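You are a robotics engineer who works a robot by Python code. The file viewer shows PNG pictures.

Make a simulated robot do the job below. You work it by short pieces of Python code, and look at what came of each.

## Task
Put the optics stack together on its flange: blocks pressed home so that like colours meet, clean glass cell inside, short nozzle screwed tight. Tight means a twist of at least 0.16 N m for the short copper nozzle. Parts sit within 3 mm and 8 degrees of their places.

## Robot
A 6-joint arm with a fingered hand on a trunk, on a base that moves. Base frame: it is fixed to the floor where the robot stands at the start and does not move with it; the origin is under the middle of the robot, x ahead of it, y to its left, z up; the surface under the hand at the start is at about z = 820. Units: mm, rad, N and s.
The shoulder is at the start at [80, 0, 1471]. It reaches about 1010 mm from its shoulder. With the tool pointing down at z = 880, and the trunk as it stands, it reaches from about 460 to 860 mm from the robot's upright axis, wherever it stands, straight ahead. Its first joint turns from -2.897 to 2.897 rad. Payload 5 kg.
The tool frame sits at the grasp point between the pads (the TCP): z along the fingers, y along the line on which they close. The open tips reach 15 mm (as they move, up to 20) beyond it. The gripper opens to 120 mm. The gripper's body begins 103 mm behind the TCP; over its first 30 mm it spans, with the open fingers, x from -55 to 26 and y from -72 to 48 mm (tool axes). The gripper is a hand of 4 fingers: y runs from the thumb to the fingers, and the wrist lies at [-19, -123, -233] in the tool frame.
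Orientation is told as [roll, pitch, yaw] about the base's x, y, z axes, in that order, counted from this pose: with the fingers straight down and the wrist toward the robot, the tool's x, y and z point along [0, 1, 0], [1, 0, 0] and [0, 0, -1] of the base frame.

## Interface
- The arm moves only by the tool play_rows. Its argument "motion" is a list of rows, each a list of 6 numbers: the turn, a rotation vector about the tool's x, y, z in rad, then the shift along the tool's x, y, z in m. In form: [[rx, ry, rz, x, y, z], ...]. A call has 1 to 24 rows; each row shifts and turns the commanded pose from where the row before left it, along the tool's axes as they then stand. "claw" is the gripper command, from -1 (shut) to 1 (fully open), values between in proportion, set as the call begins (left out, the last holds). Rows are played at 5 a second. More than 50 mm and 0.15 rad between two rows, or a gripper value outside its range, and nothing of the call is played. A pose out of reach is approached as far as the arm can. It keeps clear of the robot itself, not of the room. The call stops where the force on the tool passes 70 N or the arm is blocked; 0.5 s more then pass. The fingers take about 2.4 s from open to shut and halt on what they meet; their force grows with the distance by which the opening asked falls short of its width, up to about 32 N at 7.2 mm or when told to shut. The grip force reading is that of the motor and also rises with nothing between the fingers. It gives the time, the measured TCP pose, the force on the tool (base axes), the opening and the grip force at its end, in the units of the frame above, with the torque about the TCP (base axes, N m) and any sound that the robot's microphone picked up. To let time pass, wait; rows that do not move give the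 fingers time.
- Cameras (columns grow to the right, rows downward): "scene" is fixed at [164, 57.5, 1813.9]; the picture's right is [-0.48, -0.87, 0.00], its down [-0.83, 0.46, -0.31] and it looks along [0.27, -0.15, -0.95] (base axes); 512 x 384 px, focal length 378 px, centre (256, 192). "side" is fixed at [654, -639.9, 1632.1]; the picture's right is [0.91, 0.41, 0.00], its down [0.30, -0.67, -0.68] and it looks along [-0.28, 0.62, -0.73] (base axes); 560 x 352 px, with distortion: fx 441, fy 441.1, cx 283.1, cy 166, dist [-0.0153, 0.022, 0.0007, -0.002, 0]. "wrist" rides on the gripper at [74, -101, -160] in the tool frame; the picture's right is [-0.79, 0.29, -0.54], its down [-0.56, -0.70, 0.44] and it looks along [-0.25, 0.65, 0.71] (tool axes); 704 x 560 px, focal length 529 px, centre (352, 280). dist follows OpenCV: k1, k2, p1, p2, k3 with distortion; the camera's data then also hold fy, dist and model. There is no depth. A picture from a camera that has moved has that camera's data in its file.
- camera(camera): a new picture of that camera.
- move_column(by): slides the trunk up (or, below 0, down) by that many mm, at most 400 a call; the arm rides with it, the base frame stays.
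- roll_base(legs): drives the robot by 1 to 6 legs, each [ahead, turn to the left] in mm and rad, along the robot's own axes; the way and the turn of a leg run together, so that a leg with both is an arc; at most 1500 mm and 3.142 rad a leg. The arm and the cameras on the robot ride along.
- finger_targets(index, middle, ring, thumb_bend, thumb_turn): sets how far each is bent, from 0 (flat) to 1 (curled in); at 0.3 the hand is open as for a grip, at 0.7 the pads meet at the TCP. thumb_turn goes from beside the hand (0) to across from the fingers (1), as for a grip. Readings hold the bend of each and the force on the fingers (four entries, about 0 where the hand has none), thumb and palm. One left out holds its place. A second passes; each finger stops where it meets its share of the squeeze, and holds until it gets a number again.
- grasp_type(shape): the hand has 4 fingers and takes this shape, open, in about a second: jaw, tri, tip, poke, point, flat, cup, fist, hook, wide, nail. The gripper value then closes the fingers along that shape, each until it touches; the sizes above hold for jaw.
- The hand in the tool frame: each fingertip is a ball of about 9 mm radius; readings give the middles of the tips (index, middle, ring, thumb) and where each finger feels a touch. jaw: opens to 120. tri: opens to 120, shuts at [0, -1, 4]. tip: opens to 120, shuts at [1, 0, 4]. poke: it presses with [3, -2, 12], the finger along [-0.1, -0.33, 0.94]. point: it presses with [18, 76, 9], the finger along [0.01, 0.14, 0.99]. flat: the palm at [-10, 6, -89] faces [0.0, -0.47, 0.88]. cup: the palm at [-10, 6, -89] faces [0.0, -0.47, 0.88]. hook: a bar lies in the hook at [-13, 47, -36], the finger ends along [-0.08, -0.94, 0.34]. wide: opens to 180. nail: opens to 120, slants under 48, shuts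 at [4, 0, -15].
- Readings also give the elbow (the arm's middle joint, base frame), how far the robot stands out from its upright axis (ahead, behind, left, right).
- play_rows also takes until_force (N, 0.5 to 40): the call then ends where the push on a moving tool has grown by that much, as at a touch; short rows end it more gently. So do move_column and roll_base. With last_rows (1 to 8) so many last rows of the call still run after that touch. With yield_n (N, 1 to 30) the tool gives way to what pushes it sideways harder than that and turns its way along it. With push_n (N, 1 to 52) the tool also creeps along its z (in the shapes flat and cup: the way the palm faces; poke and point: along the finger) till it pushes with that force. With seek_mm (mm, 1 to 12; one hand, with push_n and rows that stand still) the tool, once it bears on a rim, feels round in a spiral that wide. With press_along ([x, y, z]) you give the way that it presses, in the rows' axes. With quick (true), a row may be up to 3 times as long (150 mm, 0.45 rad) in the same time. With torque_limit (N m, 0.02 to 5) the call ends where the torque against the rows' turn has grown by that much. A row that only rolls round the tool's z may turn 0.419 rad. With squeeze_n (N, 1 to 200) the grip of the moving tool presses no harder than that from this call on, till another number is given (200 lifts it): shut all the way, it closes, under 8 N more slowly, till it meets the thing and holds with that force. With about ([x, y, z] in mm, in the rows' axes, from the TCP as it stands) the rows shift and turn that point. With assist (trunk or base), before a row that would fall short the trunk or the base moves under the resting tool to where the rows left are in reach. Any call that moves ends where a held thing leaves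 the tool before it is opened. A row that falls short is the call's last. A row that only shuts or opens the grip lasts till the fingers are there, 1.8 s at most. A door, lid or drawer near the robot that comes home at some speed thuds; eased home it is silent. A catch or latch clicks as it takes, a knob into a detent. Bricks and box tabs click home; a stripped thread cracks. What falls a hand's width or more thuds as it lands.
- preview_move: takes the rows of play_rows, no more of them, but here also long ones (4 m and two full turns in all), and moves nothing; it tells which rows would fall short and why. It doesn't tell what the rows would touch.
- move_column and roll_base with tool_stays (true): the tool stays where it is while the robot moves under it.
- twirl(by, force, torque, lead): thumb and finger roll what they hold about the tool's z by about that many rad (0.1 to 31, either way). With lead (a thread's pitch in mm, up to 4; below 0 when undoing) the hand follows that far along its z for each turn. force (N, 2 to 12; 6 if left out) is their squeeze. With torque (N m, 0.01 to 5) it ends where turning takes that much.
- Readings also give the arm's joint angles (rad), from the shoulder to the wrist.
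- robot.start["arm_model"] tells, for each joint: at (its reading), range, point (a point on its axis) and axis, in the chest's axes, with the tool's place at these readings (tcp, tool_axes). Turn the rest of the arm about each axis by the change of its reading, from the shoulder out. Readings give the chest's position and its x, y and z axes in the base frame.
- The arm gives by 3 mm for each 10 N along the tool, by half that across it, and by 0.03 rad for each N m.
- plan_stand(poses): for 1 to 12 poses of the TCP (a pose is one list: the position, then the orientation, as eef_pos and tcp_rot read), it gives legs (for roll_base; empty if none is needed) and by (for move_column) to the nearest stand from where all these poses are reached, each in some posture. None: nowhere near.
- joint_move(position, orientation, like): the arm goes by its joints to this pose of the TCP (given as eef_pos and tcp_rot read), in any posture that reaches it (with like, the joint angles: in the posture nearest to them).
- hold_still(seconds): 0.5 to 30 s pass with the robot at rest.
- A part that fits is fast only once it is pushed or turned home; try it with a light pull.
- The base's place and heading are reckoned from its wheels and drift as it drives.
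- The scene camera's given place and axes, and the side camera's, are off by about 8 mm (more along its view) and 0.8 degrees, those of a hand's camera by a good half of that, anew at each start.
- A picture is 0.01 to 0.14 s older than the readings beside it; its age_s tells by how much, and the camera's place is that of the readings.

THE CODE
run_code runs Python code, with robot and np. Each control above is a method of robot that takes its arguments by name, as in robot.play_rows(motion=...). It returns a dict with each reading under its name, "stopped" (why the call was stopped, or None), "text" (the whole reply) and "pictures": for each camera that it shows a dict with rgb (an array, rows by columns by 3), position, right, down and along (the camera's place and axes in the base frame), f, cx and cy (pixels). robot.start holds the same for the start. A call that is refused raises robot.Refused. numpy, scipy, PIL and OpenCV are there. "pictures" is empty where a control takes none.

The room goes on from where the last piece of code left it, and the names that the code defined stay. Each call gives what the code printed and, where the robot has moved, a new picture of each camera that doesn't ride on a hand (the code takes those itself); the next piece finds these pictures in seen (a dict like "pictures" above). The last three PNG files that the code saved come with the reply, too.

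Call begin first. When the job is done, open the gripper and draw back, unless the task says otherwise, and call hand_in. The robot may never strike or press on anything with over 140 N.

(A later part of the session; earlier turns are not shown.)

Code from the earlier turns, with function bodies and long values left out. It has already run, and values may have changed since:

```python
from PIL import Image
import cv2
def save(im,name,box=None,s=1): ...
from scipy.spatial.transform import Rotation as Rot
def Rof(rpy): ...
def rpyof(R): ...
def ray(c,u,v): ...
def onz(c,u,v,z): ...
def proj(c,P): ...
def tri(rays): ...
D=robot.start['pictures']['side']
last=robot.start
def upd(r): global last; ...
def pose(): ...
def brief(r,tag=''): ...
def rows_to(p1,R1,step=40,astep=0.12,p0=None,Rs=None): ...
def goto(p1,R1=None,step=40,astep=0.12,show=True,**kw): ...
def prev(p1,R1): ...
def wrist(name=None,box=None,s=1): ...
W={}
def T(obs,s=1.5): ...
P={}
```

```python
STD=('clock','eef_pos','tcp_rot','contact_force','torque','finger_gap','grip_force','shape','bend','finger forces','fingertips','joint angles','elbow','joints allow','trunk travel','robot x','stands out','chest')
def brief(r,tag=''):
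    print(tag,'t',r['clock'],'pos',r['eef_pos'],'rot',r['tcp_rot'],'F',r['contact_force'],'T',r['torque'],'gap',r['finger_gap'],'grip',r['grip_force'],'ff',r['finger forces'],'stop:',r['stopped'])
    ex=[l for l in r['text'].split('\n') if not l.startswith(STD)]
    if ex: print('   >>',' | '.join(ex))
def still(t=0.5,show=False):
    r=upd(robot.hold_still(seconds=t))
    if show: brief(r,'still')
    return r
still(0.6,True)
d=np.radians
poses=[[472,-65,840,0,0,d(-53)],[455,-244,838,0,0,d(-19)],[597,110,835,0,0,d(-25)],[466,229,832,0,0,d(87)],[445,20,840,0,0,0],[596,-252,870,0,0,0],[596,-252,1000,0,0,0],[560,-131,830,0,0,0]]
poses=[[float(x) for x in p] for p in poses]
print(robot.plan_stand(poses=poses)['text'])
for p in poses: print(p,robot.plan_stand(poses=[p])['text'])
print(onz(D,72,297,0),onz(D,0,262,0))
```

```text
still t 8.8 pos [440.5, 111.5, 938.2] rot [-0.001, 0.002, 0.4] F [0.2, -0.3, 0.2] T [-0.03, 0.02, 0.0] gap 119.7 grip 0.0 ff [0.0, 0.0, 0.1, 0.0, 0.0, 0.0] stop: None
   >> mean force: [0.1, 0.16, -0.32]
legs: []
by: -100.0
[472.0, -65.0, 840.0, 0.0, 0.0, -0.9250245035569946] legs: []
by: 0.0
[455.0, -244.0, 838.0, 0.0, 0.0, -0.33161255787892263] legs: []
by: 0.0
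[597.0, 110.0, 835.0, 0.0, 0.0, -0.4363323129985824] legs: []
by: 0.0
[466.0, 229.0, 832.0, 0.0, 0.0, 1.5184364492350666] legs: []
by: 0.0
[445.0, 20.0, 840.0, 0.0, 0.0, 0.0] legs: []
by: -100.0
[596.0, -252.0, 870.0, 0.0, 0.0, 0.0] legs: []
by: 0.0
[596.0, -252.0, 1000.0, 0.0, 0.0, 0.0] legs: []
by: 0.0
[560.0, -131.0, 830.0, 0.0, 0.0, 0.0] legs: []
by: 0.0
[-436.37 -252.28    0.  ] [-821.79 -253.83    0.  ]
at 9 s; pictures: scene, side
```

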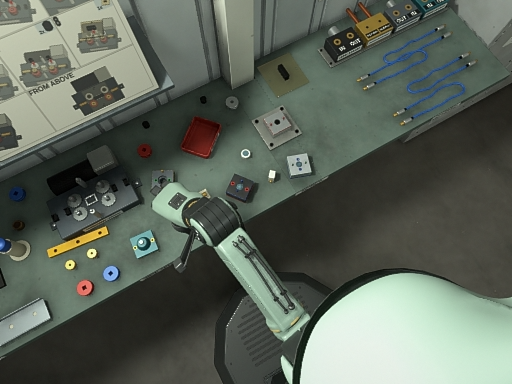

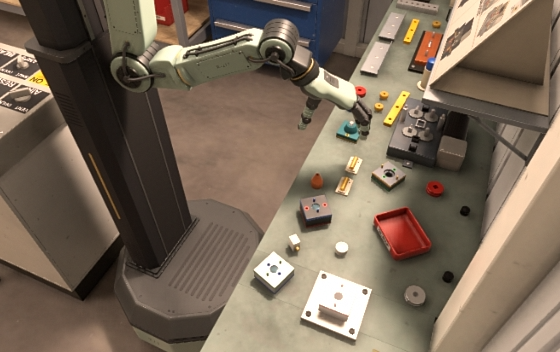

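```python
Z=[0.]*6
def goto(p1,R1=None,step=40,astep=0.12,show=True,settle=2,**kw):
    if R1 is None: R1=pose()[1]
    if np.shape(R1)==(3,): R1=Rof(R1)
    rows=rows_to(p1,R1,step,astep)+[Z]*settle
    for i in range(0,len(rows),24):
        r=upd(robot.play_rows(motion=rows[i:i+24],**kw))
        if r['stopped'] or 'short' in r['text']: break
    if show or r['stopped'] or 'short' in r['text']: brief(r)
    return r
def wrist(name=None,box=None,s=1):
    r=robot.camera(camera='wrist'); c=r['pictures']['wrist']
    c['tcp'],c['R']=pose()
    if name: save(c,name,box,s)
    return c
V=[]
def view(p,o):
    goto(p,o); still(0.5); c=wrist(); V.append(c); return c
goto([500,0,960],[0,0,0.2])
view([490,-110,950],[0,0,0.0])
view([470,-170,950],[0,0,-0.8])
view([440,-260,940],[0,0,-0.5])
view([520,-260,930],[0,0,-0.7])
view([540,-300,920],[0,0,0])
view([560,-340,930],[0,0,0.5])
view([470,-350,950],[0,0,0.35])
view([440,-300,940],[0,0,0.0])
view([500,-290,960],[0,0.3,0.0])
view([500,-260,950],[0.25,0.0,0.0])
def sheet(cs,name,cols=3,s=0.7):
    ims=[cv2.resize(c['rgb'] if isinstance(c,dict) else c,None,fx=s,fy=s,interpolation=cv2.INTER_AREA) for c in cs]
    while len(ims)%cols: ims.append(np.zeros_like(ims[0]))
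    Image.fromarray(np.vstack([np.hstack(ims[i:i+cols]) for i in range(0,len(ims),cols)])).save(name)
sheet(V[:6],'a.png');sheet(V[6:],'b.png',2)
```

```text
t 10.2 pos [497.9, -2.9, 960.3] rot [0.003, -0.001, 0.205] F [-0.4, -0.4, -1.1] T [-0.01, -0.01, -0.01] gap 119.8 grip 0.0 ff [0.0, 0.0, 0.1, 0.1, 0.0, 0.0] stop: None
   >> mean force: [0.6, -0.4, -0.06]
 t 11.4 pos [488.8, -109.6, 948.4] rot [0.001, 0.001, -0.006] F [1.1, 0.2, 0.1] T [0.02, 0.04, -0.01] gap 119.8 grip 0.1 ff [0.1, 0.1, 0.0, 0.0, 0.0, 0.0] stop: None
   >> mean force: [-0.02, -0.93, 0.39]
 t 13.7 pos [471.9, -167.3, 949.1] rot [0.002, -0.003, -0.799] F [-0.3, -0.4, -0.4] T [0.02, -0.01, 0.03] gap 119.8 grip 0.0 ff [0.0, 0.1, 0.0, 0.0, 0.0, 0.0] stop: None
   >> mean force: [-0.09, -0.5, 0.36]
 t 15.5 pos [440.5, -261.5, 940.0] rot [0.0, 0.004, -0.497] F [0.4, 0.3, -0.3] T [0.01, 0.06, 0.01] gap 119.8 grip 0.1 ff [0.0, 0.1, 0.0, 0.0, 0.0, 0.1] stop: None
   >> mean force: [-0.06, -0.26, -0.21]
 t 17.2 pos [518.2, -259.7, 932.7] rot [0.002, -0.006, -0.703] F [0.1, 0.0, -0.4] T [0.06, 0.01, 0.0] gap 119.8 grip 0.1 ff [0.1, 0.1, 0.0, 0.0, 0.0, 0.0] stop: None
   >> mean force: [0.34, 0.07, 0.09]
 t 19.4 pos [541.4, -300.8, 919.5] rot [0.002, 0.004, -0.004] F [0.2, -0.3, -0.2] T [-0.03, 0.0, 0.0] gap 119.8 grip 0.0 ff [0.0, 0.0, 0.0, 0.0, 0.0, 0.1] stop: None
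   >> mean force: [0.13, 0.17, -0.1]
 t 21.5 pos [559.9, -339.7, 930.2] rot [0.0, 0.0, 0.506] F [-0.4, -0.2, -0.3] T [0.0, -0.04, 0.03] gap 119.8 grip 0.1 ff [0.1, 0.0, 0.0, 0.0, 0.1, 0.0] stop: None
   >> mean force: [0.02, -0.18, -0.14]
 t 23.5 pos [469.3, -349.9, 951.1] rot [0.003, 0.0, 0.352] F [0.2, 0.6, 0.0] T [-0.01, 0.0, 0.0] gap 119.8 grip 0.0 ff [0.0, 0.0, 0.1, 0.0, 0.1, 0.0] stop: None
   >> mean force: [-0.35, -0.03, 0.09]
 t 25.3 pos [440.4, -301.5, 940.0] rot [-0.004, 0.005, -0.005] F [-1.0, -0.5, 0.0] T [-0.01, -0.02, 0.01] gap 119.8 grip 0.2 ff [0.0, 0.0, 0.0, 0.0, 0.1, 0.0] stop: None
   >> mean force: [0.0, -0.29, 0.26]
 t 27.1 pos [496.7, -287.9, 959.4] rot [0.003, 0.297, 0.002] F [0.3, -1.2, 0.4] T [-0.01, -0.02, -0.02] gap 119.8 grip 0.1 ff [0.1, 0.0, 0.0, 0.0, 0.0, 0.0] stop: None
   >> mean force: [0.1, -0.06, -0.1]
 t 29.2 pos [500.6, -260.1, 949.1] rot [0.249, -0.001, -0.003] F [0.3, -0.1, -0.1] T [-0.01, -0.02, 0.01] gap 119.8 grip 0.0 ff [0.0, 0.0, 0.0, 0.0, 0.0, 0.0] stop: None
   >> mean force: [0.37, 0.24, -0.23]
at 30 s; pictures: scene, side, a.png, b.png
```

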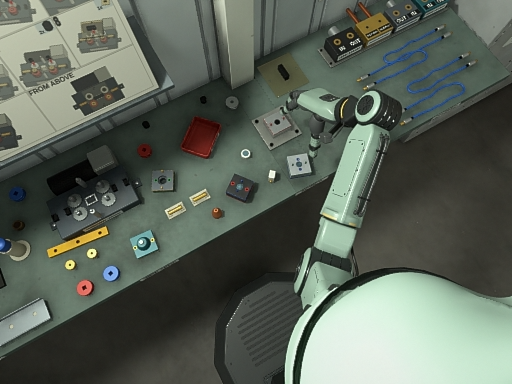

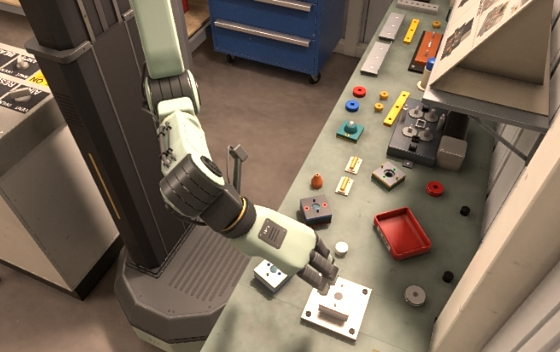

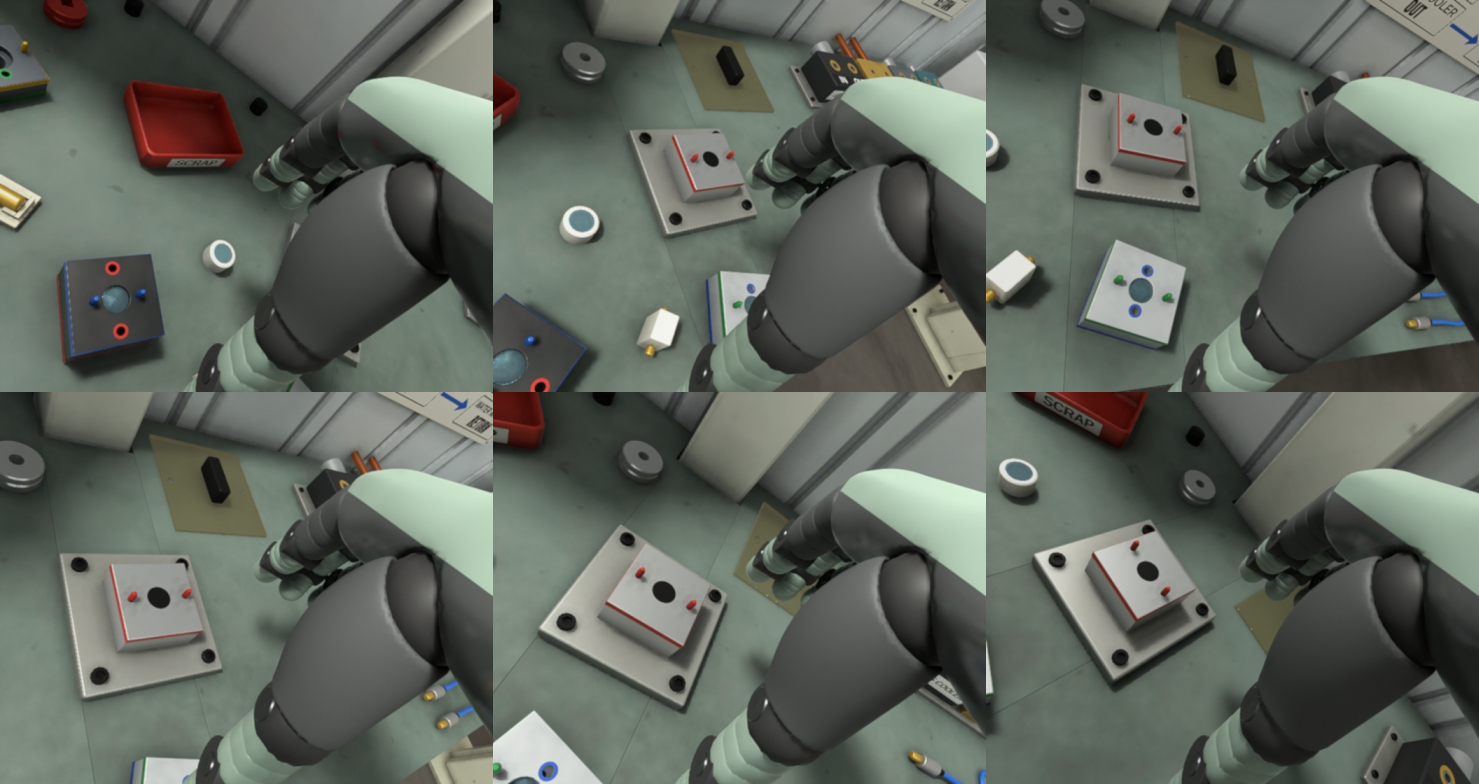

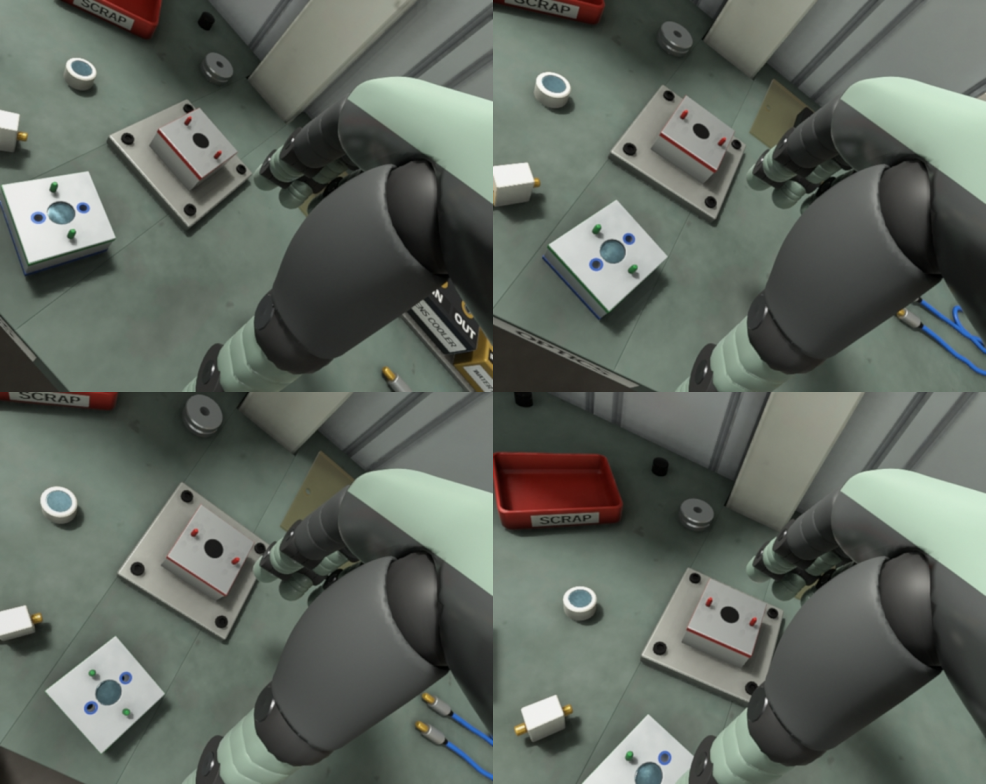

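```python
from scipy import ndimage as ndi
from scipy.optimize import least_squares
def blob(c,uv,kind,rad=22,up=4,amin=30):
    im=c['rgb'];u,v=int(round(uv[0])),int(round(uv[1]))
    x0,y0,x1,y1=max(0,u-rad-15),max(0,v-rad-15),min(im.shape[1],u+rad+15),min(im.shape[0],v+rad+15)
    if x1-x0<20 or y1-y0<20: return None
    p=cv2.resize(im[y0:y1,x0:x1].astype(np.float32),None,fx=up,fy=up,interpolation=cv2.INTER_LINEAR)
    r,g,b=p[...,0],p[...,1],p[...,2]
    if kind=='dark': m=p.mean(2)<(np.percentile(p.mean(2),3)+np.percentile(p.mean(2),70))/2*0.9
    elif kind=='blue': s=b-(r+g)/2; m=s>max(25,0.5*s.max())
    elif kind=='red': s=r-(b+g)/2; m=s>max(25,0.5*s.max())
    elif kind=='green': s=g-(b+r)/2; m=s>max(25,0.5*s.max())
    elif kind=='yellow': s=r-b; m=s>max(15,0.35*s.max())
    elif kind=='glass': s=b-r; m=s>max(15,0.5*np.percentile(s,99))
    m=ndi.binary_fill_holes(m);L,n=ndi.label(m);best=None
    for i in range(1,n+1):
        ys,xs=np.nonzero(L==i)
        if len(ys)<amin*up*up: continue
        if xs.min()==0 or ys.min()==0 or xs.max()==m.shape[1]-1 or ys.max()==m.shape[0]-1: continue
        cv=np.cov(xs,ys);ea=4*np.pi*np.sqrt(np.linalg.det(cv))
        if len(xs)/ea<0.975: continue
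        q=np.array([x0+(xs.mean()+.5)/up,y0+(ys.mean()+.5)/up])  # pixel-edge convention
        dd=np.linalg.norm(q-uv)
        if dd<rad and (best is None or dd<best[0]): best=(dd,q,len(xs)/up/up)
    return None if best is None else best[1]
F={'flc':([596,-252,858],'dark'),'wh1':([468,-249,852],'blue'),'wh2':([441,-240,852],'blue'),'dk1':([491,-54,859],'red'),'dk2':([457,-79,859],'red'),'cell':([561,-131,839],'glass')}
for i,(a,b) in enumerate([((176,347),(345,260)),((363,464),(505,371)),((281,225),(417,161)),((435,332),(552,263))]):
    F['b%d'%i]=(T([('a',*a),('b',*b)])[0],'dark');print(F['b%d'%i])
obs=[];ims=[]
for j,c in enumerate(V):
    im=c['rgb'].copy()
    for n,(X,k) in F.items():
        uv=proj(c,X)
        if not(5<uv[0]<699 and 5<uv[1]<555): continue
        q=blob(c,uv,k,rad=14)
        if q is not None:
            obs.append((j,n,q));cv2.circle(im,(int(q[0]),int(q[1])),3,(255,255,0),-1)
    ims.append(im)
sheet(ims,'a.png',4,0.6);print(len(obs))
for c in V[:3]:
    print(c['R'].T@(c['position']-c['tcp']),c['R'].T@c['right']*100,c['R'].T@c['along']*100)
```

```text
(array([ 551.9 , -210.22,  831.98]), 'dark')
(array([ 552.15, -296.73,  834.19]), 'dark')
(array([ 639.63, -208.48,  831.5 ]), 'dark')
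(array([ 639.74, -295.29,  833.28]), 'dark')
60
[  73.94 -101.11 -160.07] [-78.89  28.74 -54.31] [-25.49  65.12  71.48]
[  73.5   -99.52 -161.45] [-79.03  28.76 -54.11] [-25.18  65.26  71.47]
[  72.52 -100.28 -161.27] [-78.88  28.82 -54.29] [-25.13  65.48  71.27]
at 30 s; pictures: a.png
```

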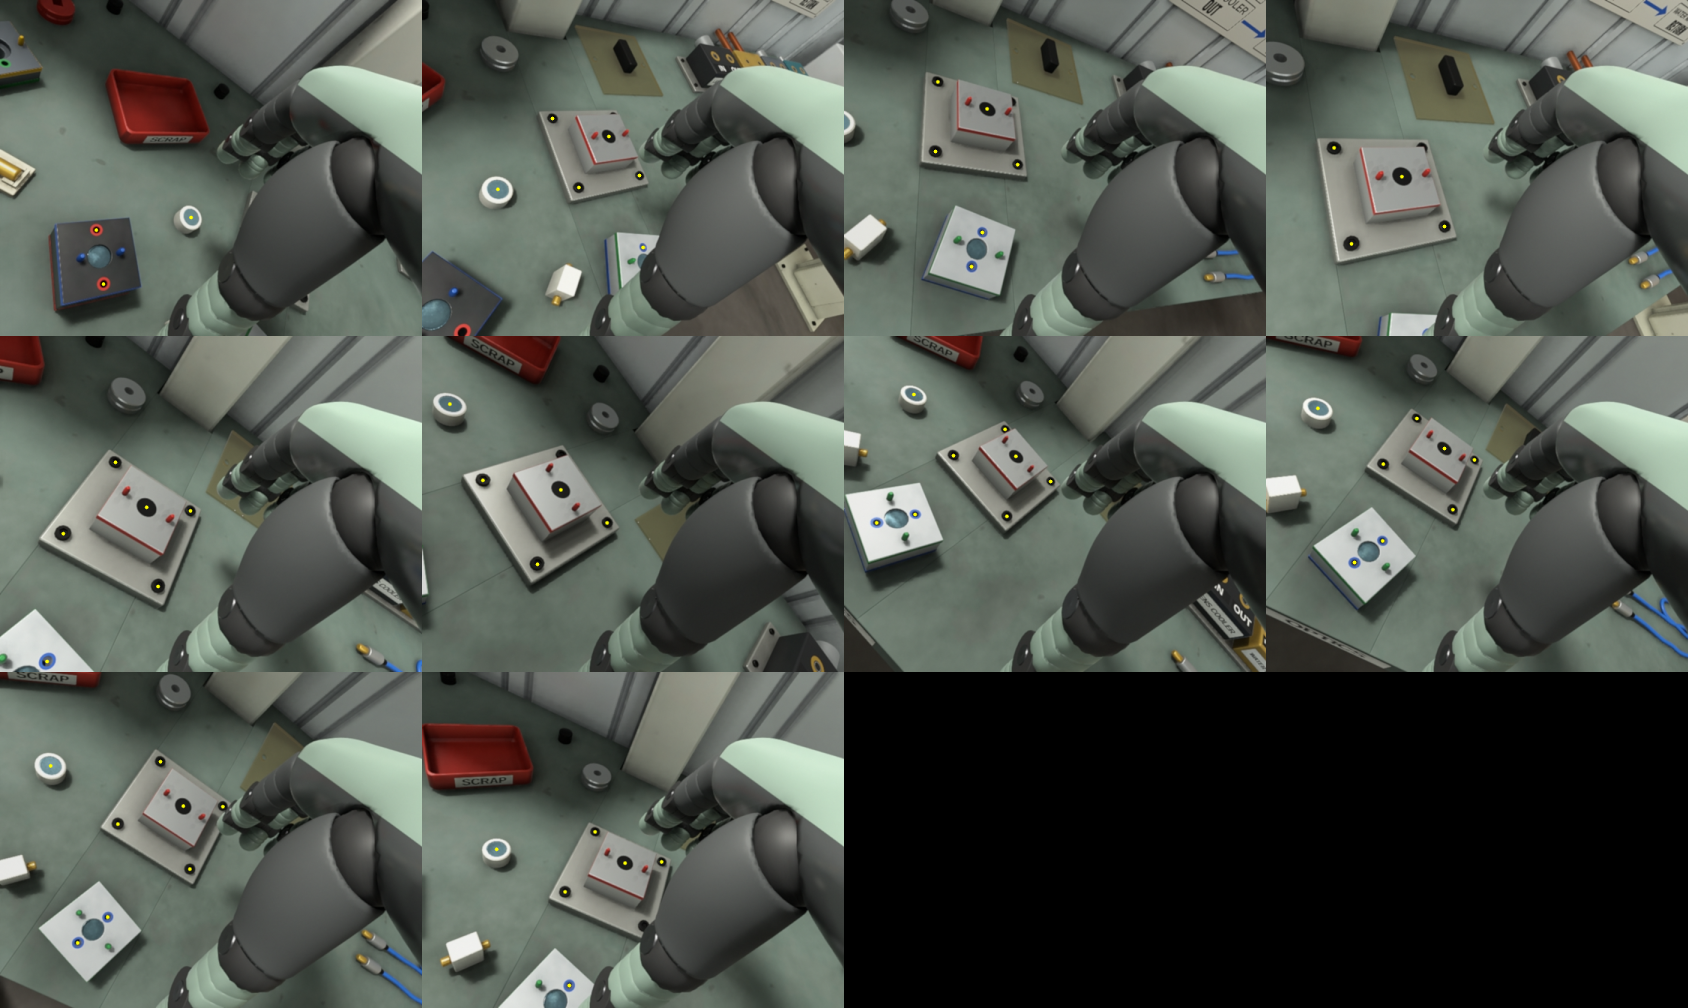

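```python
def Rc(c):
    M=np.array([c['right'],c['down'],c['along']]).T
    U,_,Vt=np.linalg.svd(M);return U@Vt
tc=np.mean([c['R'].T@(c['position']-c['tcp']) for c in V],0)
Rtc=Rot.from_matrix([c['R'].T@Rc(c) for c in V]).mean().as_matrix()
print(tc,Rtc*100)
for c in V: print(c['R'].T@(c['position']-c['tcp'])-tc, Rot.from_matrix(c['R'].T@Rc(c)@Rtc.T).as_rotvec()*1000)
names=list(F)
def campose(c,mode):
    if mode==0: return np.array(c['position']),Rc(c)
    return c['tcp']+c['R']@tc,c['R']@Rtc
def res(x,mode,usef):
    dt,dr=x[:3],Rot.from_rotvec(x[3:6]/1000).as_matrix();f=528.7+x[6]*usef;k1=x[7]*usef/100
    X=x[8:].reshape(-1,3);o=[]
    for j,n,q in obs:
        p,R=campose(V[j],mode);p=p+R@dt;R=R@dr
        d=R.T@(X[names.index(n)]-p);xy=d[:2]/d[2]
        o+=list(np.array([352,280])+f*xy*(1+k1*xy@xy)-q)
    return np.r_[o,x[:3]/4*0.3,x[3:6]/8*0.3,x[6:8]*0.01]
for mode in (0,1):
  for usef in (0,1):
    x0=np.r_[np.zeros(8),np.array([F[n][0] for n in names],float).ravel()]
    s=least_squares(res,x0,args=(mode,usef),loss='soft_l1',f_scale=0.5)
    print(mode,usef,s.x[:8],'rms',np.sqrt(np.mean(res(s.x,mode,usef)[:-8]**2)))
    print({n:tuple(X.round(1)) for n,X in zip(names,s.x[8:].reshape(-1,3))} if 0 else s.x[8:].reshape(-1,3))
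```

```text
[  73.33 -100.33 -160.58] [[-78.99 -55.91 -25.21]
 [ 28.78 -70.09  65.26]
 [-54.15  44.29  71.45]]
[ 0.61 -0.78  0.5 ] [ 1.47 -2.56  1.53]
[ 0.17  0.81 -0.88] [-0.04  0.59  0.23]
[-0.8   0.05 -0.7 ] [-2.31 -0.88 -2.08]
[0.86 1.74 0.03] [ 1.07 -2.1   1.11]
[-1.47 -0.78  0.45] [ 1.3   0.08 -1.04]
[ 0.48 -1.58 -0.4 ] [-0.22 -0.04 -1.  ]
[-0.15  0.15  0.89] [ 0.48 -0.2  -0.97]
[1.04 0.7  0.57] [ 0.58 -0.05 -0.3 ]
[-0.4  -0.04  0.24] [-0.4  3.   1.8]
[-0.33 -0.29 -0.71] [-1.95  2.15  0.73]
0 0 [-3.77 -0.69 -1.87 -5.45  8.81  1.83  0.    0.  ] rms 0.8782597950544658
[[ 591.45 -252.72  862.84]
 [ 467.73 -248.72  850.86]
 [ 439.47 -239.    851.82]
 [ 489.22  -54.23  858.11]
 [ 456.43  -79.47  857.  ]
 [ 558.89 -132.21  837.65]
 [ 548.23 -211.22  835.75]
 [ 549.1  -296.7   837.1 ]
 [ 634.53 -210.27  835.05]
 [ 633.44 -295.55  838.82]]
0 1 [-3.8  -0.7  -1.65 -5.47  8.92  1.99  0.36 -0.53] rms 0.874345893572668
[[ 591.45 -252.77  862.87]
 [ 467.73 -248.74  850.94]
 [ 439.48 -238.94  852.03]
 [ 527.59  -62.86  764.81]
 [ 493.76 -105.26  722.8 ]
 [ 558.89 -132.18  837.74]
 [ 548.28 -211.26  835.77]
 [ 549.12 -296.69  837.18]
 [ 634.58 -210.35  835.  ]
 [ 633.43 -295.56  838.84]]
1 0 [-4.06  2.99 -2.24 10.15  5.85  8.17  0.    0.  ] rms 0.8738247062905283
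[[ 592.26 -250.71  863.06]
 [ 468.57 -246.81  849.86]
 [ 439.94 -237.42  850.37]
 [ 573.53  -67.47  664.13]
 [ 430.17  -61.13  951.39]
 [ 559.32 -129.85  838.83]
 [ 548.78 -209.02  836.39]
 [ 550.21 -294.48  836.88]
 [ 634.35 -207.62  837.46]
 [ 634.43 -293.05  839.61]]
1 1 [-3.31  3.08 -8.99 11.06  3.29  6.49 13.11  1.65] rms 0.8364134487247127
[[ 592.24 -250.69  863.26]
 [ 468.66 -246.99  850.14]
 [ 440.23 -237.67  850.28]
 [ 414.6   -38.71 1033.3 ]
 [ 423.6   -57.9   969.97]
 [ 560.05 -130.24  838.07]
 [ 548.89 -209.26  836.61]
 [ 550.46 -294.45  837.09]
 [ 634.11 -207.91  837.75]
 [ 634.66 -292.9   839.32]]
at 30 s; pictures: none, as the robot has not moved
```

```python
obs=[o for o in obs if o[1] not in('dk1','dk2') and o[0]>0]
def struct(y):
    cx,cy,cz,bz,a,th=y[:6];o={'flc':np.array([cx,cy,cz])}
    for i,(sx,sy) in enumerate([(-1,1),(-1,-1),(1,1),(1,-1)]):
        o['b%d'%i]=np.array([cx+a*(sx*np.cos(th/100)-sy*np.sin(th/100)),cy+a*(sx*np.sin(th/100)+sy*np.cos(th/100)),bz])
    o['wh1']=np.array([y[6],y[7],y[10]]);o['wh2']=np.array([y[8],y[9],y[10]]);o['cell']=y[11:14]
    return o
def campose(c,mode):
    a=np.array(c['position']),Rc(c);b=c['tcp']+c['R']@tc,c['R']@Rtc
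    if mode==0: return a
    if mode==1: return b
    return (a[0]+b[0])/2,Rot.from_matrix([a[1],b[1]]).mean().as_matrix()
CP={m:[campose(c,m) for c in V] for m in range(3)}
def res2(x,mode,ret=False):
    dt,dr=x[:3],Rot.from_rotvec(x[3:6]/1000).as_matrix();X=struct(x[6:20]);e=x[20:].reshape(-1,6);o=[]
    cams=[]
    for j in range(len(V)):
        p,R=CP[mode][j];cams.append((p+R@dt+e[j,:3],Rot.from_rotvec(e[j,3:]/1000).as_matrix()@R@dr))
    for j,n,q in obs:
        p,R=cams[j];d=R.T@(X[n]-p);o+=list(np.array([352,280])+528.7*d[:2]/d[2]-q)
    if ret: return np.array(o)
    return np.r_[np.array(o)/0.25,x[:3]/4,x[3:6]/8,(e[:,:3]/0.6).ravel(),(e[:,3:]/1.2).ravel()]
sol={}
for mode in range(3):
    x0=np.r_[np.zeros(6),592,-252,860,835,43,0,468,-249,440,-239,851,559,-131,838,np.zeros(6*len(V))]
    s=least_squares(res2,x0,args=(mode,),loss='soft_l1',f_scale=2);sol[mode]=s
    cov=np.linalg.inv(s.jac.T@s.jac)
    print(mode,'cost',s.cost,s.x[:6],'sd',np.sqrt(np.diag(cov))[:9],'\n',s.x[6:20],'rms',np.sqrt(np.mean(res2(s.x,mode,True)**2)))
    print(s.x[20:].reshape(-1,6))
```

```text
0 cost 35.638234333276365 [ 1.09  1.59 -1.05 -0.22 -5.82 10.83] sd [1.18 1.25 1.68 2.33 2.09 3.14 0.6  0.59 1.95] 
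 [ 591.75 -253.45  862.64  836.26   42.83    1.31  467.87 -249.08  439.59 -239.52  850.91  559.51 -132.05  838.43] rms 0.16896998847893405
[[-0.    0.    0.    0.   -0.   -0.  ]
 [ 0.37 -0.81  0.48 -1.51 -0.35  0.55]
 [ 0.08  0.51  0.11  0.75 -0.5  -0.57]
 [-0.4   0.12 -0.51  0.39  0.6   0.02]
 [-0.16  1.02  0.46  1.11 -0.24 -0.05]
 [ 0.63  0.   -0.98 -0.02  0.05 -0.91]
 [-0.3  -0.05  0.09 -0.14  0.45 -1.29]
 [-0.79 -0.28 -0.07 -0.07  0.36 -0.53]
 [ 0.03 -0.28  0.39 -0.14 -0.27  1.66]
 [ 0.52 -0.1  -0.16 -0.36 -0.1   1.37]]
1 cost 33.602291459223366 [ 0.74  1.54 -1.35  2.94 -8.69  7.23] sd [1.17 1.22 1.69 2.26 2.03 3.02 0.58 0.57 1.93] 
 [ 592.24 -251.76  862.12  835.68   42.94    1.84  468.06 -248.05  439.64 -238.62  850.27  559.2  -130.28  837.97] rms 0.16850286891399224
[[-0.    0.   -0.   -0.   -0.    0.  ]
 [ 0.05 -0.42  1.14 -1.59 -0.48  0.19]
 [-0.38 -0.01  1.2  -0.25 -0.56  0.18]
 [ 0.17  0.18 -0.59  0.32  0.27 -0.02]
 [-0.75  0.16 -0.08  0.5   0.75  0.47]
 [ 0.1   0.03 -0.55 -0.02  0.24 -0.17]
 [ 0.37 -0.31 -0.65 -0.71  0.55 -0.63]
 [-0.23  0.47 -0.63  0.26  0.6  -0.3 ]
 [ 0.14 -0.11  0.24  0.05 -0.47 -0.24]
 [ 0.42  0.    0.35  0.21 -0.44  0.4 ]]
2 cost 31.084975710537243 [ 0.91  1.53 -1.22  1.31 -7.2   9.1 ] sd [1.17 1.22 1.67 2.27 2.04 3.05 0.58 0.57 1.92] 
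 [ 592.   -252.62  862.4   835.99   42.88    1.56  467.98 -248.57  439.63 -239.07  850.61  559.38 -131.18  838.23] rms 0.16679832525622404
[[ 0.    0.    0.   -0.    0.   -0.  ]
 [ 0.22 -0.62  0.78 -1.59 -0.44  0.36]
 [-0.15  0.25  0.61  0.22 -0.6  -0.19]
 [-0.11  0.14 -0.56  0.35  0.44 -0.01]
 [-0.45  0.57  0.18  0.83  0.25  0.2 ]
 [ 0.36  0.   -0.77 -0.04  0.14 -0.56]
 [ 0.04 -0.19 -0.28 -0.43  0.53 -0.97]
 [-0.5   0.09 -0.35  0.1   0.51 -0.43]
 [ 0.09 -0.2   0.3  -0.04 -0.36  0.66]
 [ 0.48 -0.05  0.09 -0.08 -0.27  0.86]]
at 30 s; pictures: none, as the robot has not moved
```

```python
xs=sol[2].x; CDT=xs[:3].copy(); CDR=Rot.from_rotvec(xs[3:6]/1000).as_matrix(); FL=struct(xs[6:20])
def fix(c,mode=2):
    p,R=campose(c,mode); p=p+R@CDT; R=R@CDR
    o=dict(c); o.update(position=p,right=R[:,0],down=R[:,1],along=R[:,2]); return o
TC=tc+Rtc@CDT; RTC=Rtc@CDR   # camera in tool frame
def toolcam(c): 
    o=dict(c); o.update(position=TC,right=RTC[:,0],down=RTC[:,1],along=RTC[:,2]); return o
print(TC)
goto([500,-200,970],[0,0,-0.5]); still()
r=upd(robot.grasp_type(shape='tri')); print(r['fingertips'],r['finger_gap'],r['bend'])
cs=[wrist()]
for cl in (0.4,0.2,-0.05):
    r=upd(robot.play_rows(motion=[Z]*5,claw=cl)); print(cl,r['fingertips'],r['finger_gap'],r['bend']); c=wrist()
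    im=c['rgb'].copy()
    for t in r['fingertips']:
        q=proj(toolcam(c),t);dd=(np.array(t)-TC)@RTC[:,2];cv2.circle(im,(int(q[0]),int(q[1])),int(9*528.7/dd),(255,0,0),1)
    cs.append(im)
sheet(cs,'a.png',2,1)
```

```text
[  72.05 -101.94 -161.26]
 t 31.4 pos [501.5, -200.1, 970.6] rot [-0.002, 0.001, -0.503] F [0.6, -0.5, -0.5] T [-0.01, -0.02, -0.01] gap 119.8 grip 0.2 ff [0.0, 0.1, 0.0, 0.0, 0.1, 0.0] stop: None
   >> mean force: [-0.28, 0.37, 0.09]
[[11.2, 68.2, 4.6], [-10.9, 68.9, 5.2], [-33.5, -9.4, -60.1], [0.6, -69.9, 2.4]] 118.5 [0.31, 0.3, 0.92, 0.3, 0.97]
0.4 [[10.7, 51.6, 5.3], [-11.2, 50.8, 4.4], [-33.7, -7.9, -64.3], [-0.5, -51.8, 3.6]] 82.2 [0.42, 0.42, 0.95, 0.43, 0.99]
0.2 [[11.0, 45.4, 4.5], [-11.4, 44.8, 5.2], [-33.7, -7.9, -64.3], [0.0, -46.2, 3.1]] 71.8 [0.46, 0.46, 0.95, 0.47, 1.0]
-0.05 [[10.7, 36.8, 4.4], [-10.9, 37.6, 5.0], [-33.7, -7.9, -64.3], [-0.4, -39.3, 3.2]] 57.0 [0.51, 0.51, 0.95, 0.51, 1.0]
at 38 s; pictures: scene, side, a.png
```

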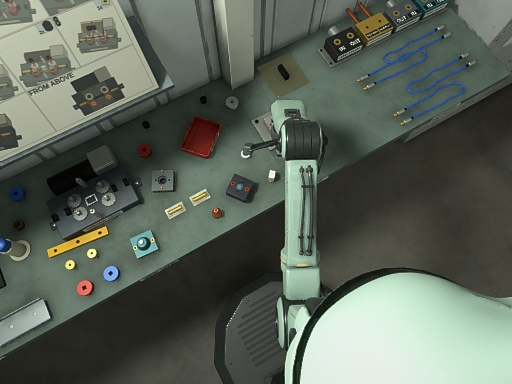

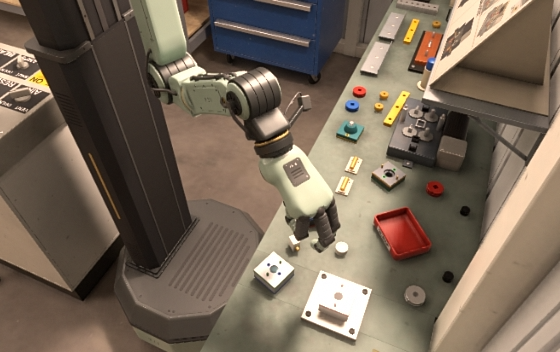

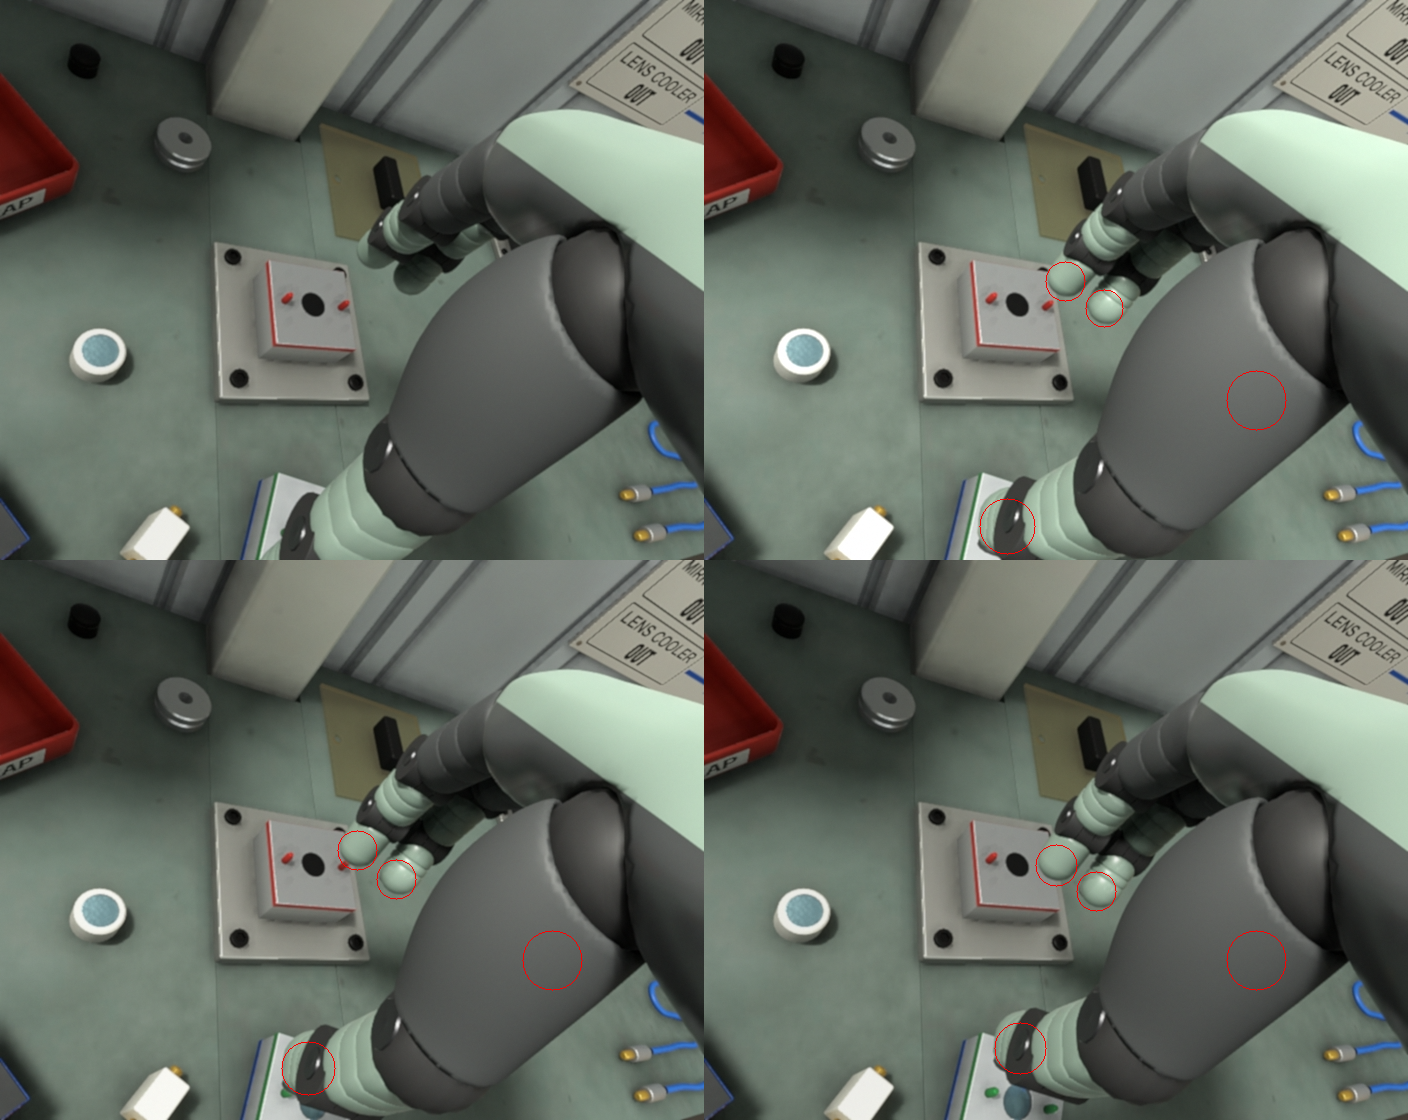

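```python
class C: pass
cmd=C(); still(); cmd.p,cmd.R=pose()
def sync():
    still(); cmd.p,cmd.R=pose()
def go(p1=None,R1=None,step=40,astep=0.12,show=True,settle=3,**kw):
    if p1 is None: p1=cmd.p
    if R1 is None: R1=cmd.R
    if np.shape(R1)==(3,): R1=Rof(R1)
    rows=rows_to(p1,R1,step,astep,cmd.p,cmd.R)+[Z]*settle
    bad=False
    for i in range(0,len(rows),24):
        r=upd(robot.play_rows(motion=rows[i:i+24],**kw))
        if r['stopped'] or 'short' in r['text']: bad=True;break
    if show or bad: brief(r)
    if bad: sync()
    else: cmd.p,cmd.R=np.array(p1,float),R1.copy()
    r['bad']=bad
    return r
def look(name=None,box=None,s=1):
    still(0.5); return fix(wrist(name,box,s))
def grip(cl,n=5,show=True,**kw):
    r=upd(robot.play_rows(motion=[Z]*n,claw=cl,**kw))
    if show: brief(r); print('   tips',r['fingertips'])
    return r
grip(0.4)
yd=float(d(-53))
DV=[]
print(prev([470,-66,845],[0,0,yd]))
go([440,-60,920],[0,0,yd]); DV.append(look('a.png',s=1.5))
go([470,-66,900],[0,0,yd]); DV.append(look('b.png',s=1.5))
```

```text
t 40.4 pos [501.5, -200.1, 970.5] rot [-0.002, 0.002, -0.501] F [0.3, 0.0, 0.9] T [0.02, -0.01, -0.01] gap 82.9 grip 0.0 ff [0.1, 0.1, 0.0, 0.1, 0.1, 0.1] stop: None
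   >> mean force: [-0.05, 0.04, -0.16]
   tips [[10.4, 51.3, 4.5], [-11.3, 50.5, 5.9], [-33.7, -7.9, -64.3], [0.2, -51.9, 2.5]]
every row is in reach
fingertips at the last pose, as now bent (base frame): [[509.0, -100.0, 840.0], [492.0, -114.0, 840.0], [438.0, -80.0, 910.0], [438.0, -25.0, 842.0]]
 t 42.1 pos [440.9, -62.1, 919.4] rot [0.005, -0.004, -0.926] F [0.4, -0.1, 0.0] T [0.0, -0.02, -0.03] gap 83.0 grip 0.0 ff [0.1, 0.0, 0.0, 0.0, 0.1, 0.0] stop: None
   >> mean force: [-0.49, 0.34, 0.23]
 t 43.9 pos [468.8, -65.0, 900.5] rot [0.005, -0.001, -0.924] F [0.0, -0.3, -0.3] T [0.0, 0.03, 0.0] gap 83.0 grip 0.0 ff [0.0, 0.1, 0.1, 0.0, 0.0, 0.0] stop: None
   >> mean force: [0.27, -0.02, -0.38]
at 44 s; pictures: scene, side, a.png, b.png
```

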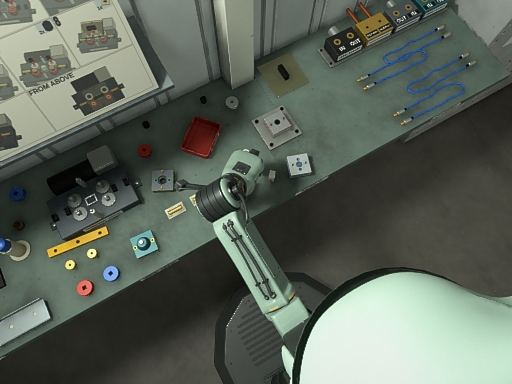

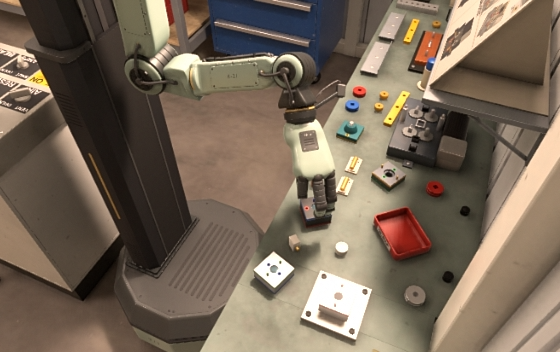

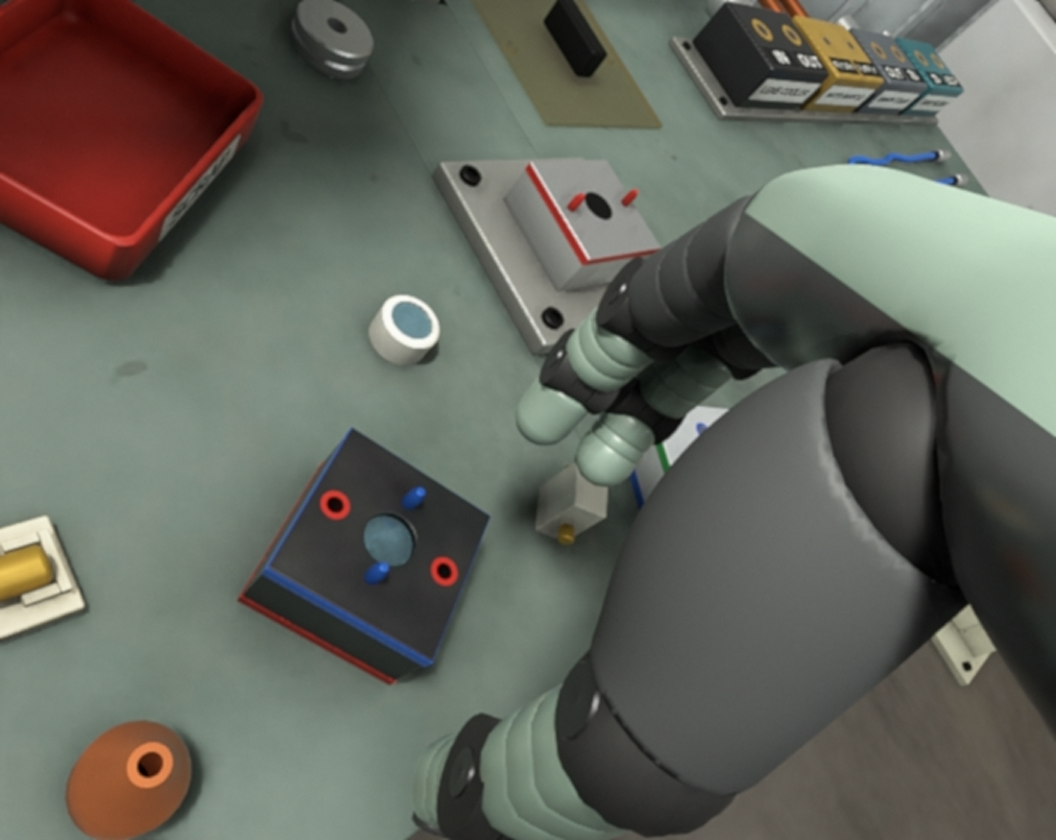

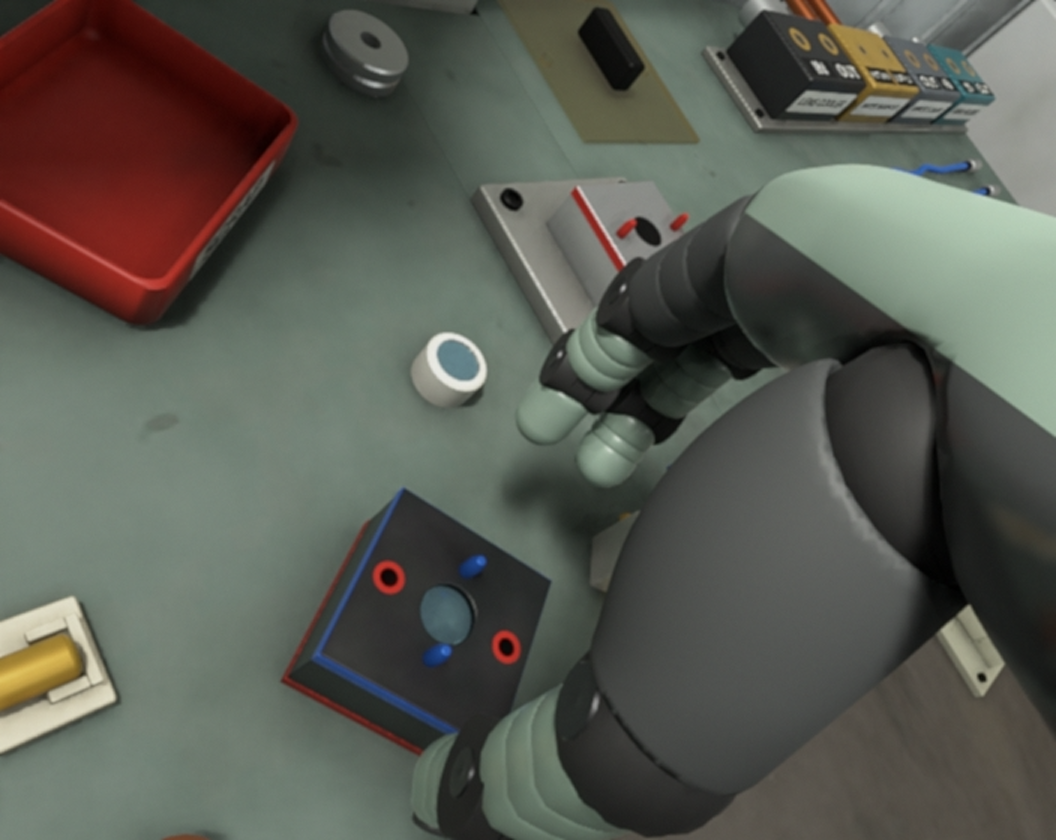

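```python
def fix0(c):
    c=dict(c); c.setdefault('tcp',np.zeros(3)); c.setdefault('R',np.eye(3)); return fix(c,0)
WF={k:fix0(c) for k,c in W.items()}
VF=[fix(c) for c in V]
def multi(cs,X,kind,rad=14):
    rs=[]
    for c in cs:
        q=blob(c,proj(c,X),kind,rad=rad)
        if q is not None: rs.append(ray(c,*q))
    return tri(rs)
cs=DV+[VF[0],WF['c'],WF['d']]
h1,e=multi(cs,[489,-54,858],'red');print(h1,e)
h2,e=multi(cs,[456,-79,858],'red');print(h2,e)
dd=h1-h2;print((h1+h2)/2,np.linalg.norm(dd),np.degrees(np.arctan2(dd[1],dd[0])))
for c in DV:
    a=onz(c,*blob(c,proj(c,h1),'red'),856.5);b=onz(c,*blob(c,proj(c,h2),'red'),856.5);dd=a-b
    print((a+b)/2,np.linalg.norm(dd),np.degrees(np.arctan2(dd[1],dd[0])))
cn=[onz(DV[0],(u+.5)/1.5,(v+.5)/1.5,856.5) for u,v in [(352,428),(490,516),(431,661),(263,567)]]
print(np.array(cn),[np.linalg.norm(cn[i]-cn[i-1]) for i in range(4)],np.mean(cn,0))
print(tri([ray(DV[0],239/1.5,599/1.5),ray(DV[1],283/1.5,681/1.5),ray(WF['c'],148/1.5,360/1.5)][:2]))
```

```text
[489.92 -53.56 859.05] [1.0, 0.64, 0.67, 0.74, 0.47]
[456.99 -78.73 858.85] [0.96, 0.54, 0.71, 0.72, 0.37]
[473.45 -66.15 858.95] 41.44837647526585 37.39782788768198
[474.83 -67.29 856.5 ] 41.89975424077413 37.22888773637898
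[473.   -67.83 856.5 ] 41.76297042145129 37.20661851766226
[[ 514.69  -72.42  856.5 ]
 [ 469.04 -107.2   856.5 ]
 [ 434.57  -61.48  856.5 ]
 [ 480.8   -25.69  856.5 ]] [np.float64(57.73051668255556), np.float64(57.395721464195496), np.float64(57.25900044434372), np.float64(58.46371411399356)] [474.78 -66.7  856.5 ]
(array([477.17, -20.65, 843.39]), [0.24, 0.24])
at 44 s; pictures: none, as the robot has not moved
```

```python
def zline(c,uv,xy):
    p,dd=ray(c,*uv); t=((np.array(xy[:2])-p[:2])@dd[:2])/(dd[:2]@dd[:2]); return p+t*dd
for c,top,bot in [(DV[0],(263,567),(239,599)),(DV[1],(313,654),(282,680)),(WF['c'],(183,472),(162,512)),(WF['d'],(328,589),(297,616))]:
    t=onz(c,*((np.array(top)+.5)/1.5),859); print(t,zline(c,(np.array(bot)+.5)/1.5,t))
yd=float(d(37.25-90))
go([473.3,-66.5,885],[0,0,yd])
go([473.3,-66.5,848],step=8,until_force=5)
c=look('a.png',s=1.5)
```

```text
[480.3 -24.7 859. ] [479.26 -25.21 829.95]
[478.95 -25.   859.  ] [478.06 -25.14 831.44]
[433.07 -60.58 859.  ] [433.11 -60.85 826.7 ]
[433.43 -60.76 859.  ] [433.34 -60.99 827.96]
 t 45.3 pos [474.1, -65.3, 885.4] rot [0.005, -0.001, -0.924] F [0.7, -0.3, 0.6] T [0.02, 0.02, -0.01] gap 83.0 grip 0.1 ff [0.0, 0.0, 0.0, 0.0, 0.0, 0.0] stop: None
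   >> mean force: [0.12, 0.03, -0.37]
 t 47.7 pos [474.2, -66.8, 846.4] rot [0.005, -0.001, -0.924] F [0.0, -0.1, 0.1] T [-0.01, -0.02, -0.01] gap 83.0 grip 0.1 ff [0.1, 0.0, 0.1, 0.0, 0.1, 0.0] stop: None
   >> mean force: [0.14, -0.38, -0.21]
at 48 s; pictures: scene, side, a.png
```

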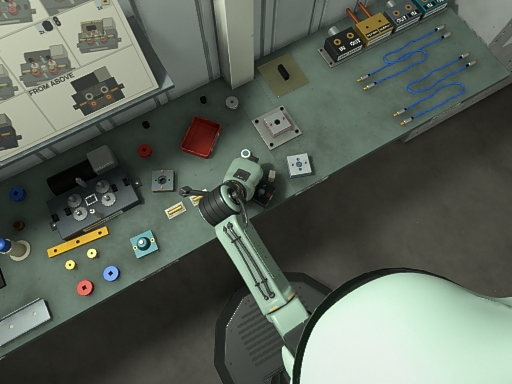

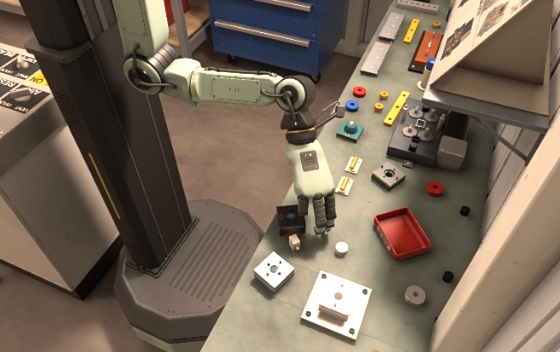

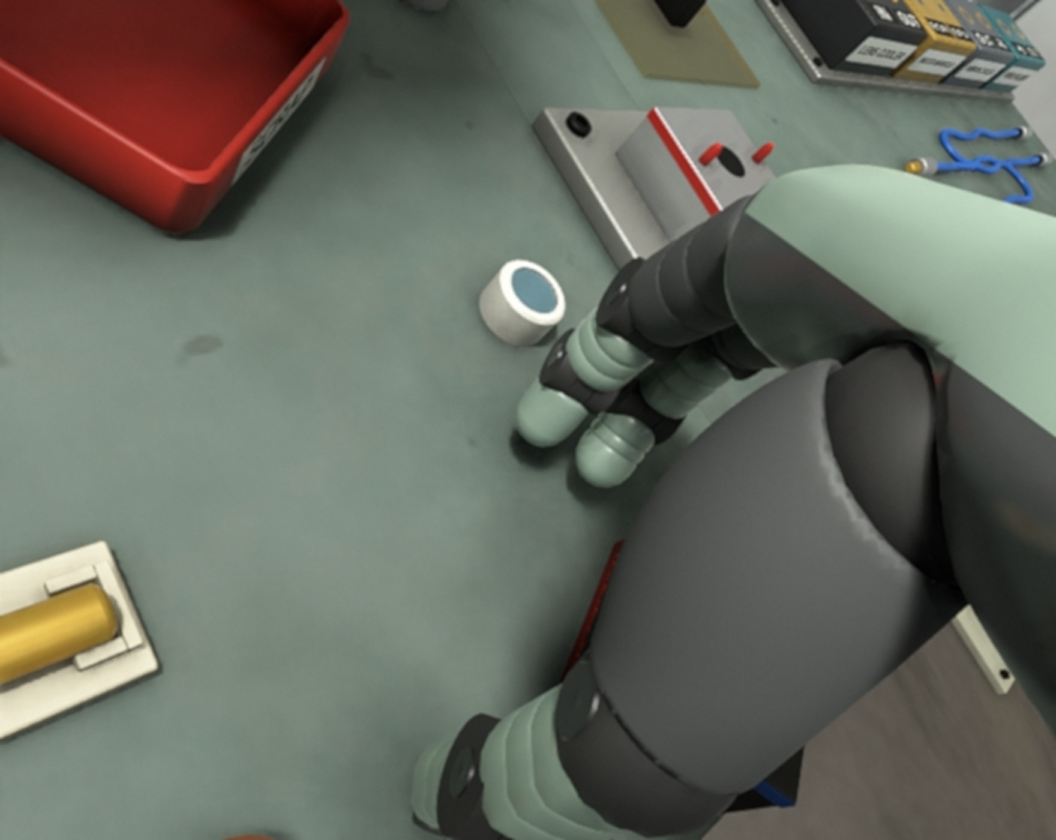

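```python
save(seen['scene'],'a.png',(215,140,325,240),9)
save(seen['side'],'b.png',(250,170,360,280),9)
print(last['text'])
print(rows_to([473.3,-66.5,848],cmd.R,8,0.12,np.array([473.3,-66.5,885]),cmd.R))
```

```text
clock: 48.2
eef_pos: [474.2, -66.8, 846.4]
tcp_rot: [0.005, -0.001, -0.924]
contact_force: [-0.1, -1.3, -0.2]
mean force: [-0.52, 0.13, 0.3]
torque: [0.0, -0.02, 0.0]
finger_gap: 83.0
grip_force: 0.0
shape: tri
bend: [0.42, 0.42, 0.95, 0.43, 0.99]
finger forces: [0.0, 0.2, 0.1, 0.0, 0.0, 0.0]
fingertips: [[10.4, 51.3, 4.5], [-11.3, 50.5, 5.9], [-33.7, -7.9, -64.3], [0.2, -51.9, 2.5]]
joint angles: [-0.061, -0.187, 0.0, 1.92, -0.536, -1.367, 0.998]
elbow: [41.9, -0.7, 1062.3]
trunk travel left (down, up): [-750.0, 90.0]
robot x, y, heading: [-0.9, -0.2, -0.001]
stands out: [536.0, 296.0, 338.0, 338.0]
chest position: [0.3, 0.3, 1470.2]
chest axes: [[1.0, 0.0, 0.0], [0.0, 1.0, 0.0], [0.0, 0.0, 1.0]]
[[0.0, 0.0, 0.0, 0.0, 0.0, 0.0073999999999999995], [0.0, 0.0, 0.0, 0.0, 0.0, 0.0073999999999999995], [0.0, 0.0, 0.0, 0.0, 0.0, 0.0073999999999999995], [0.0, 0.0, 0.0, 0.0, 0.0, 0.0073999999999999995], [0.0, 0.0, 0.0, 0.0, 0.0, 0.0073999999999999995]]
at 48 s; pictures: a.png, b.png
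```

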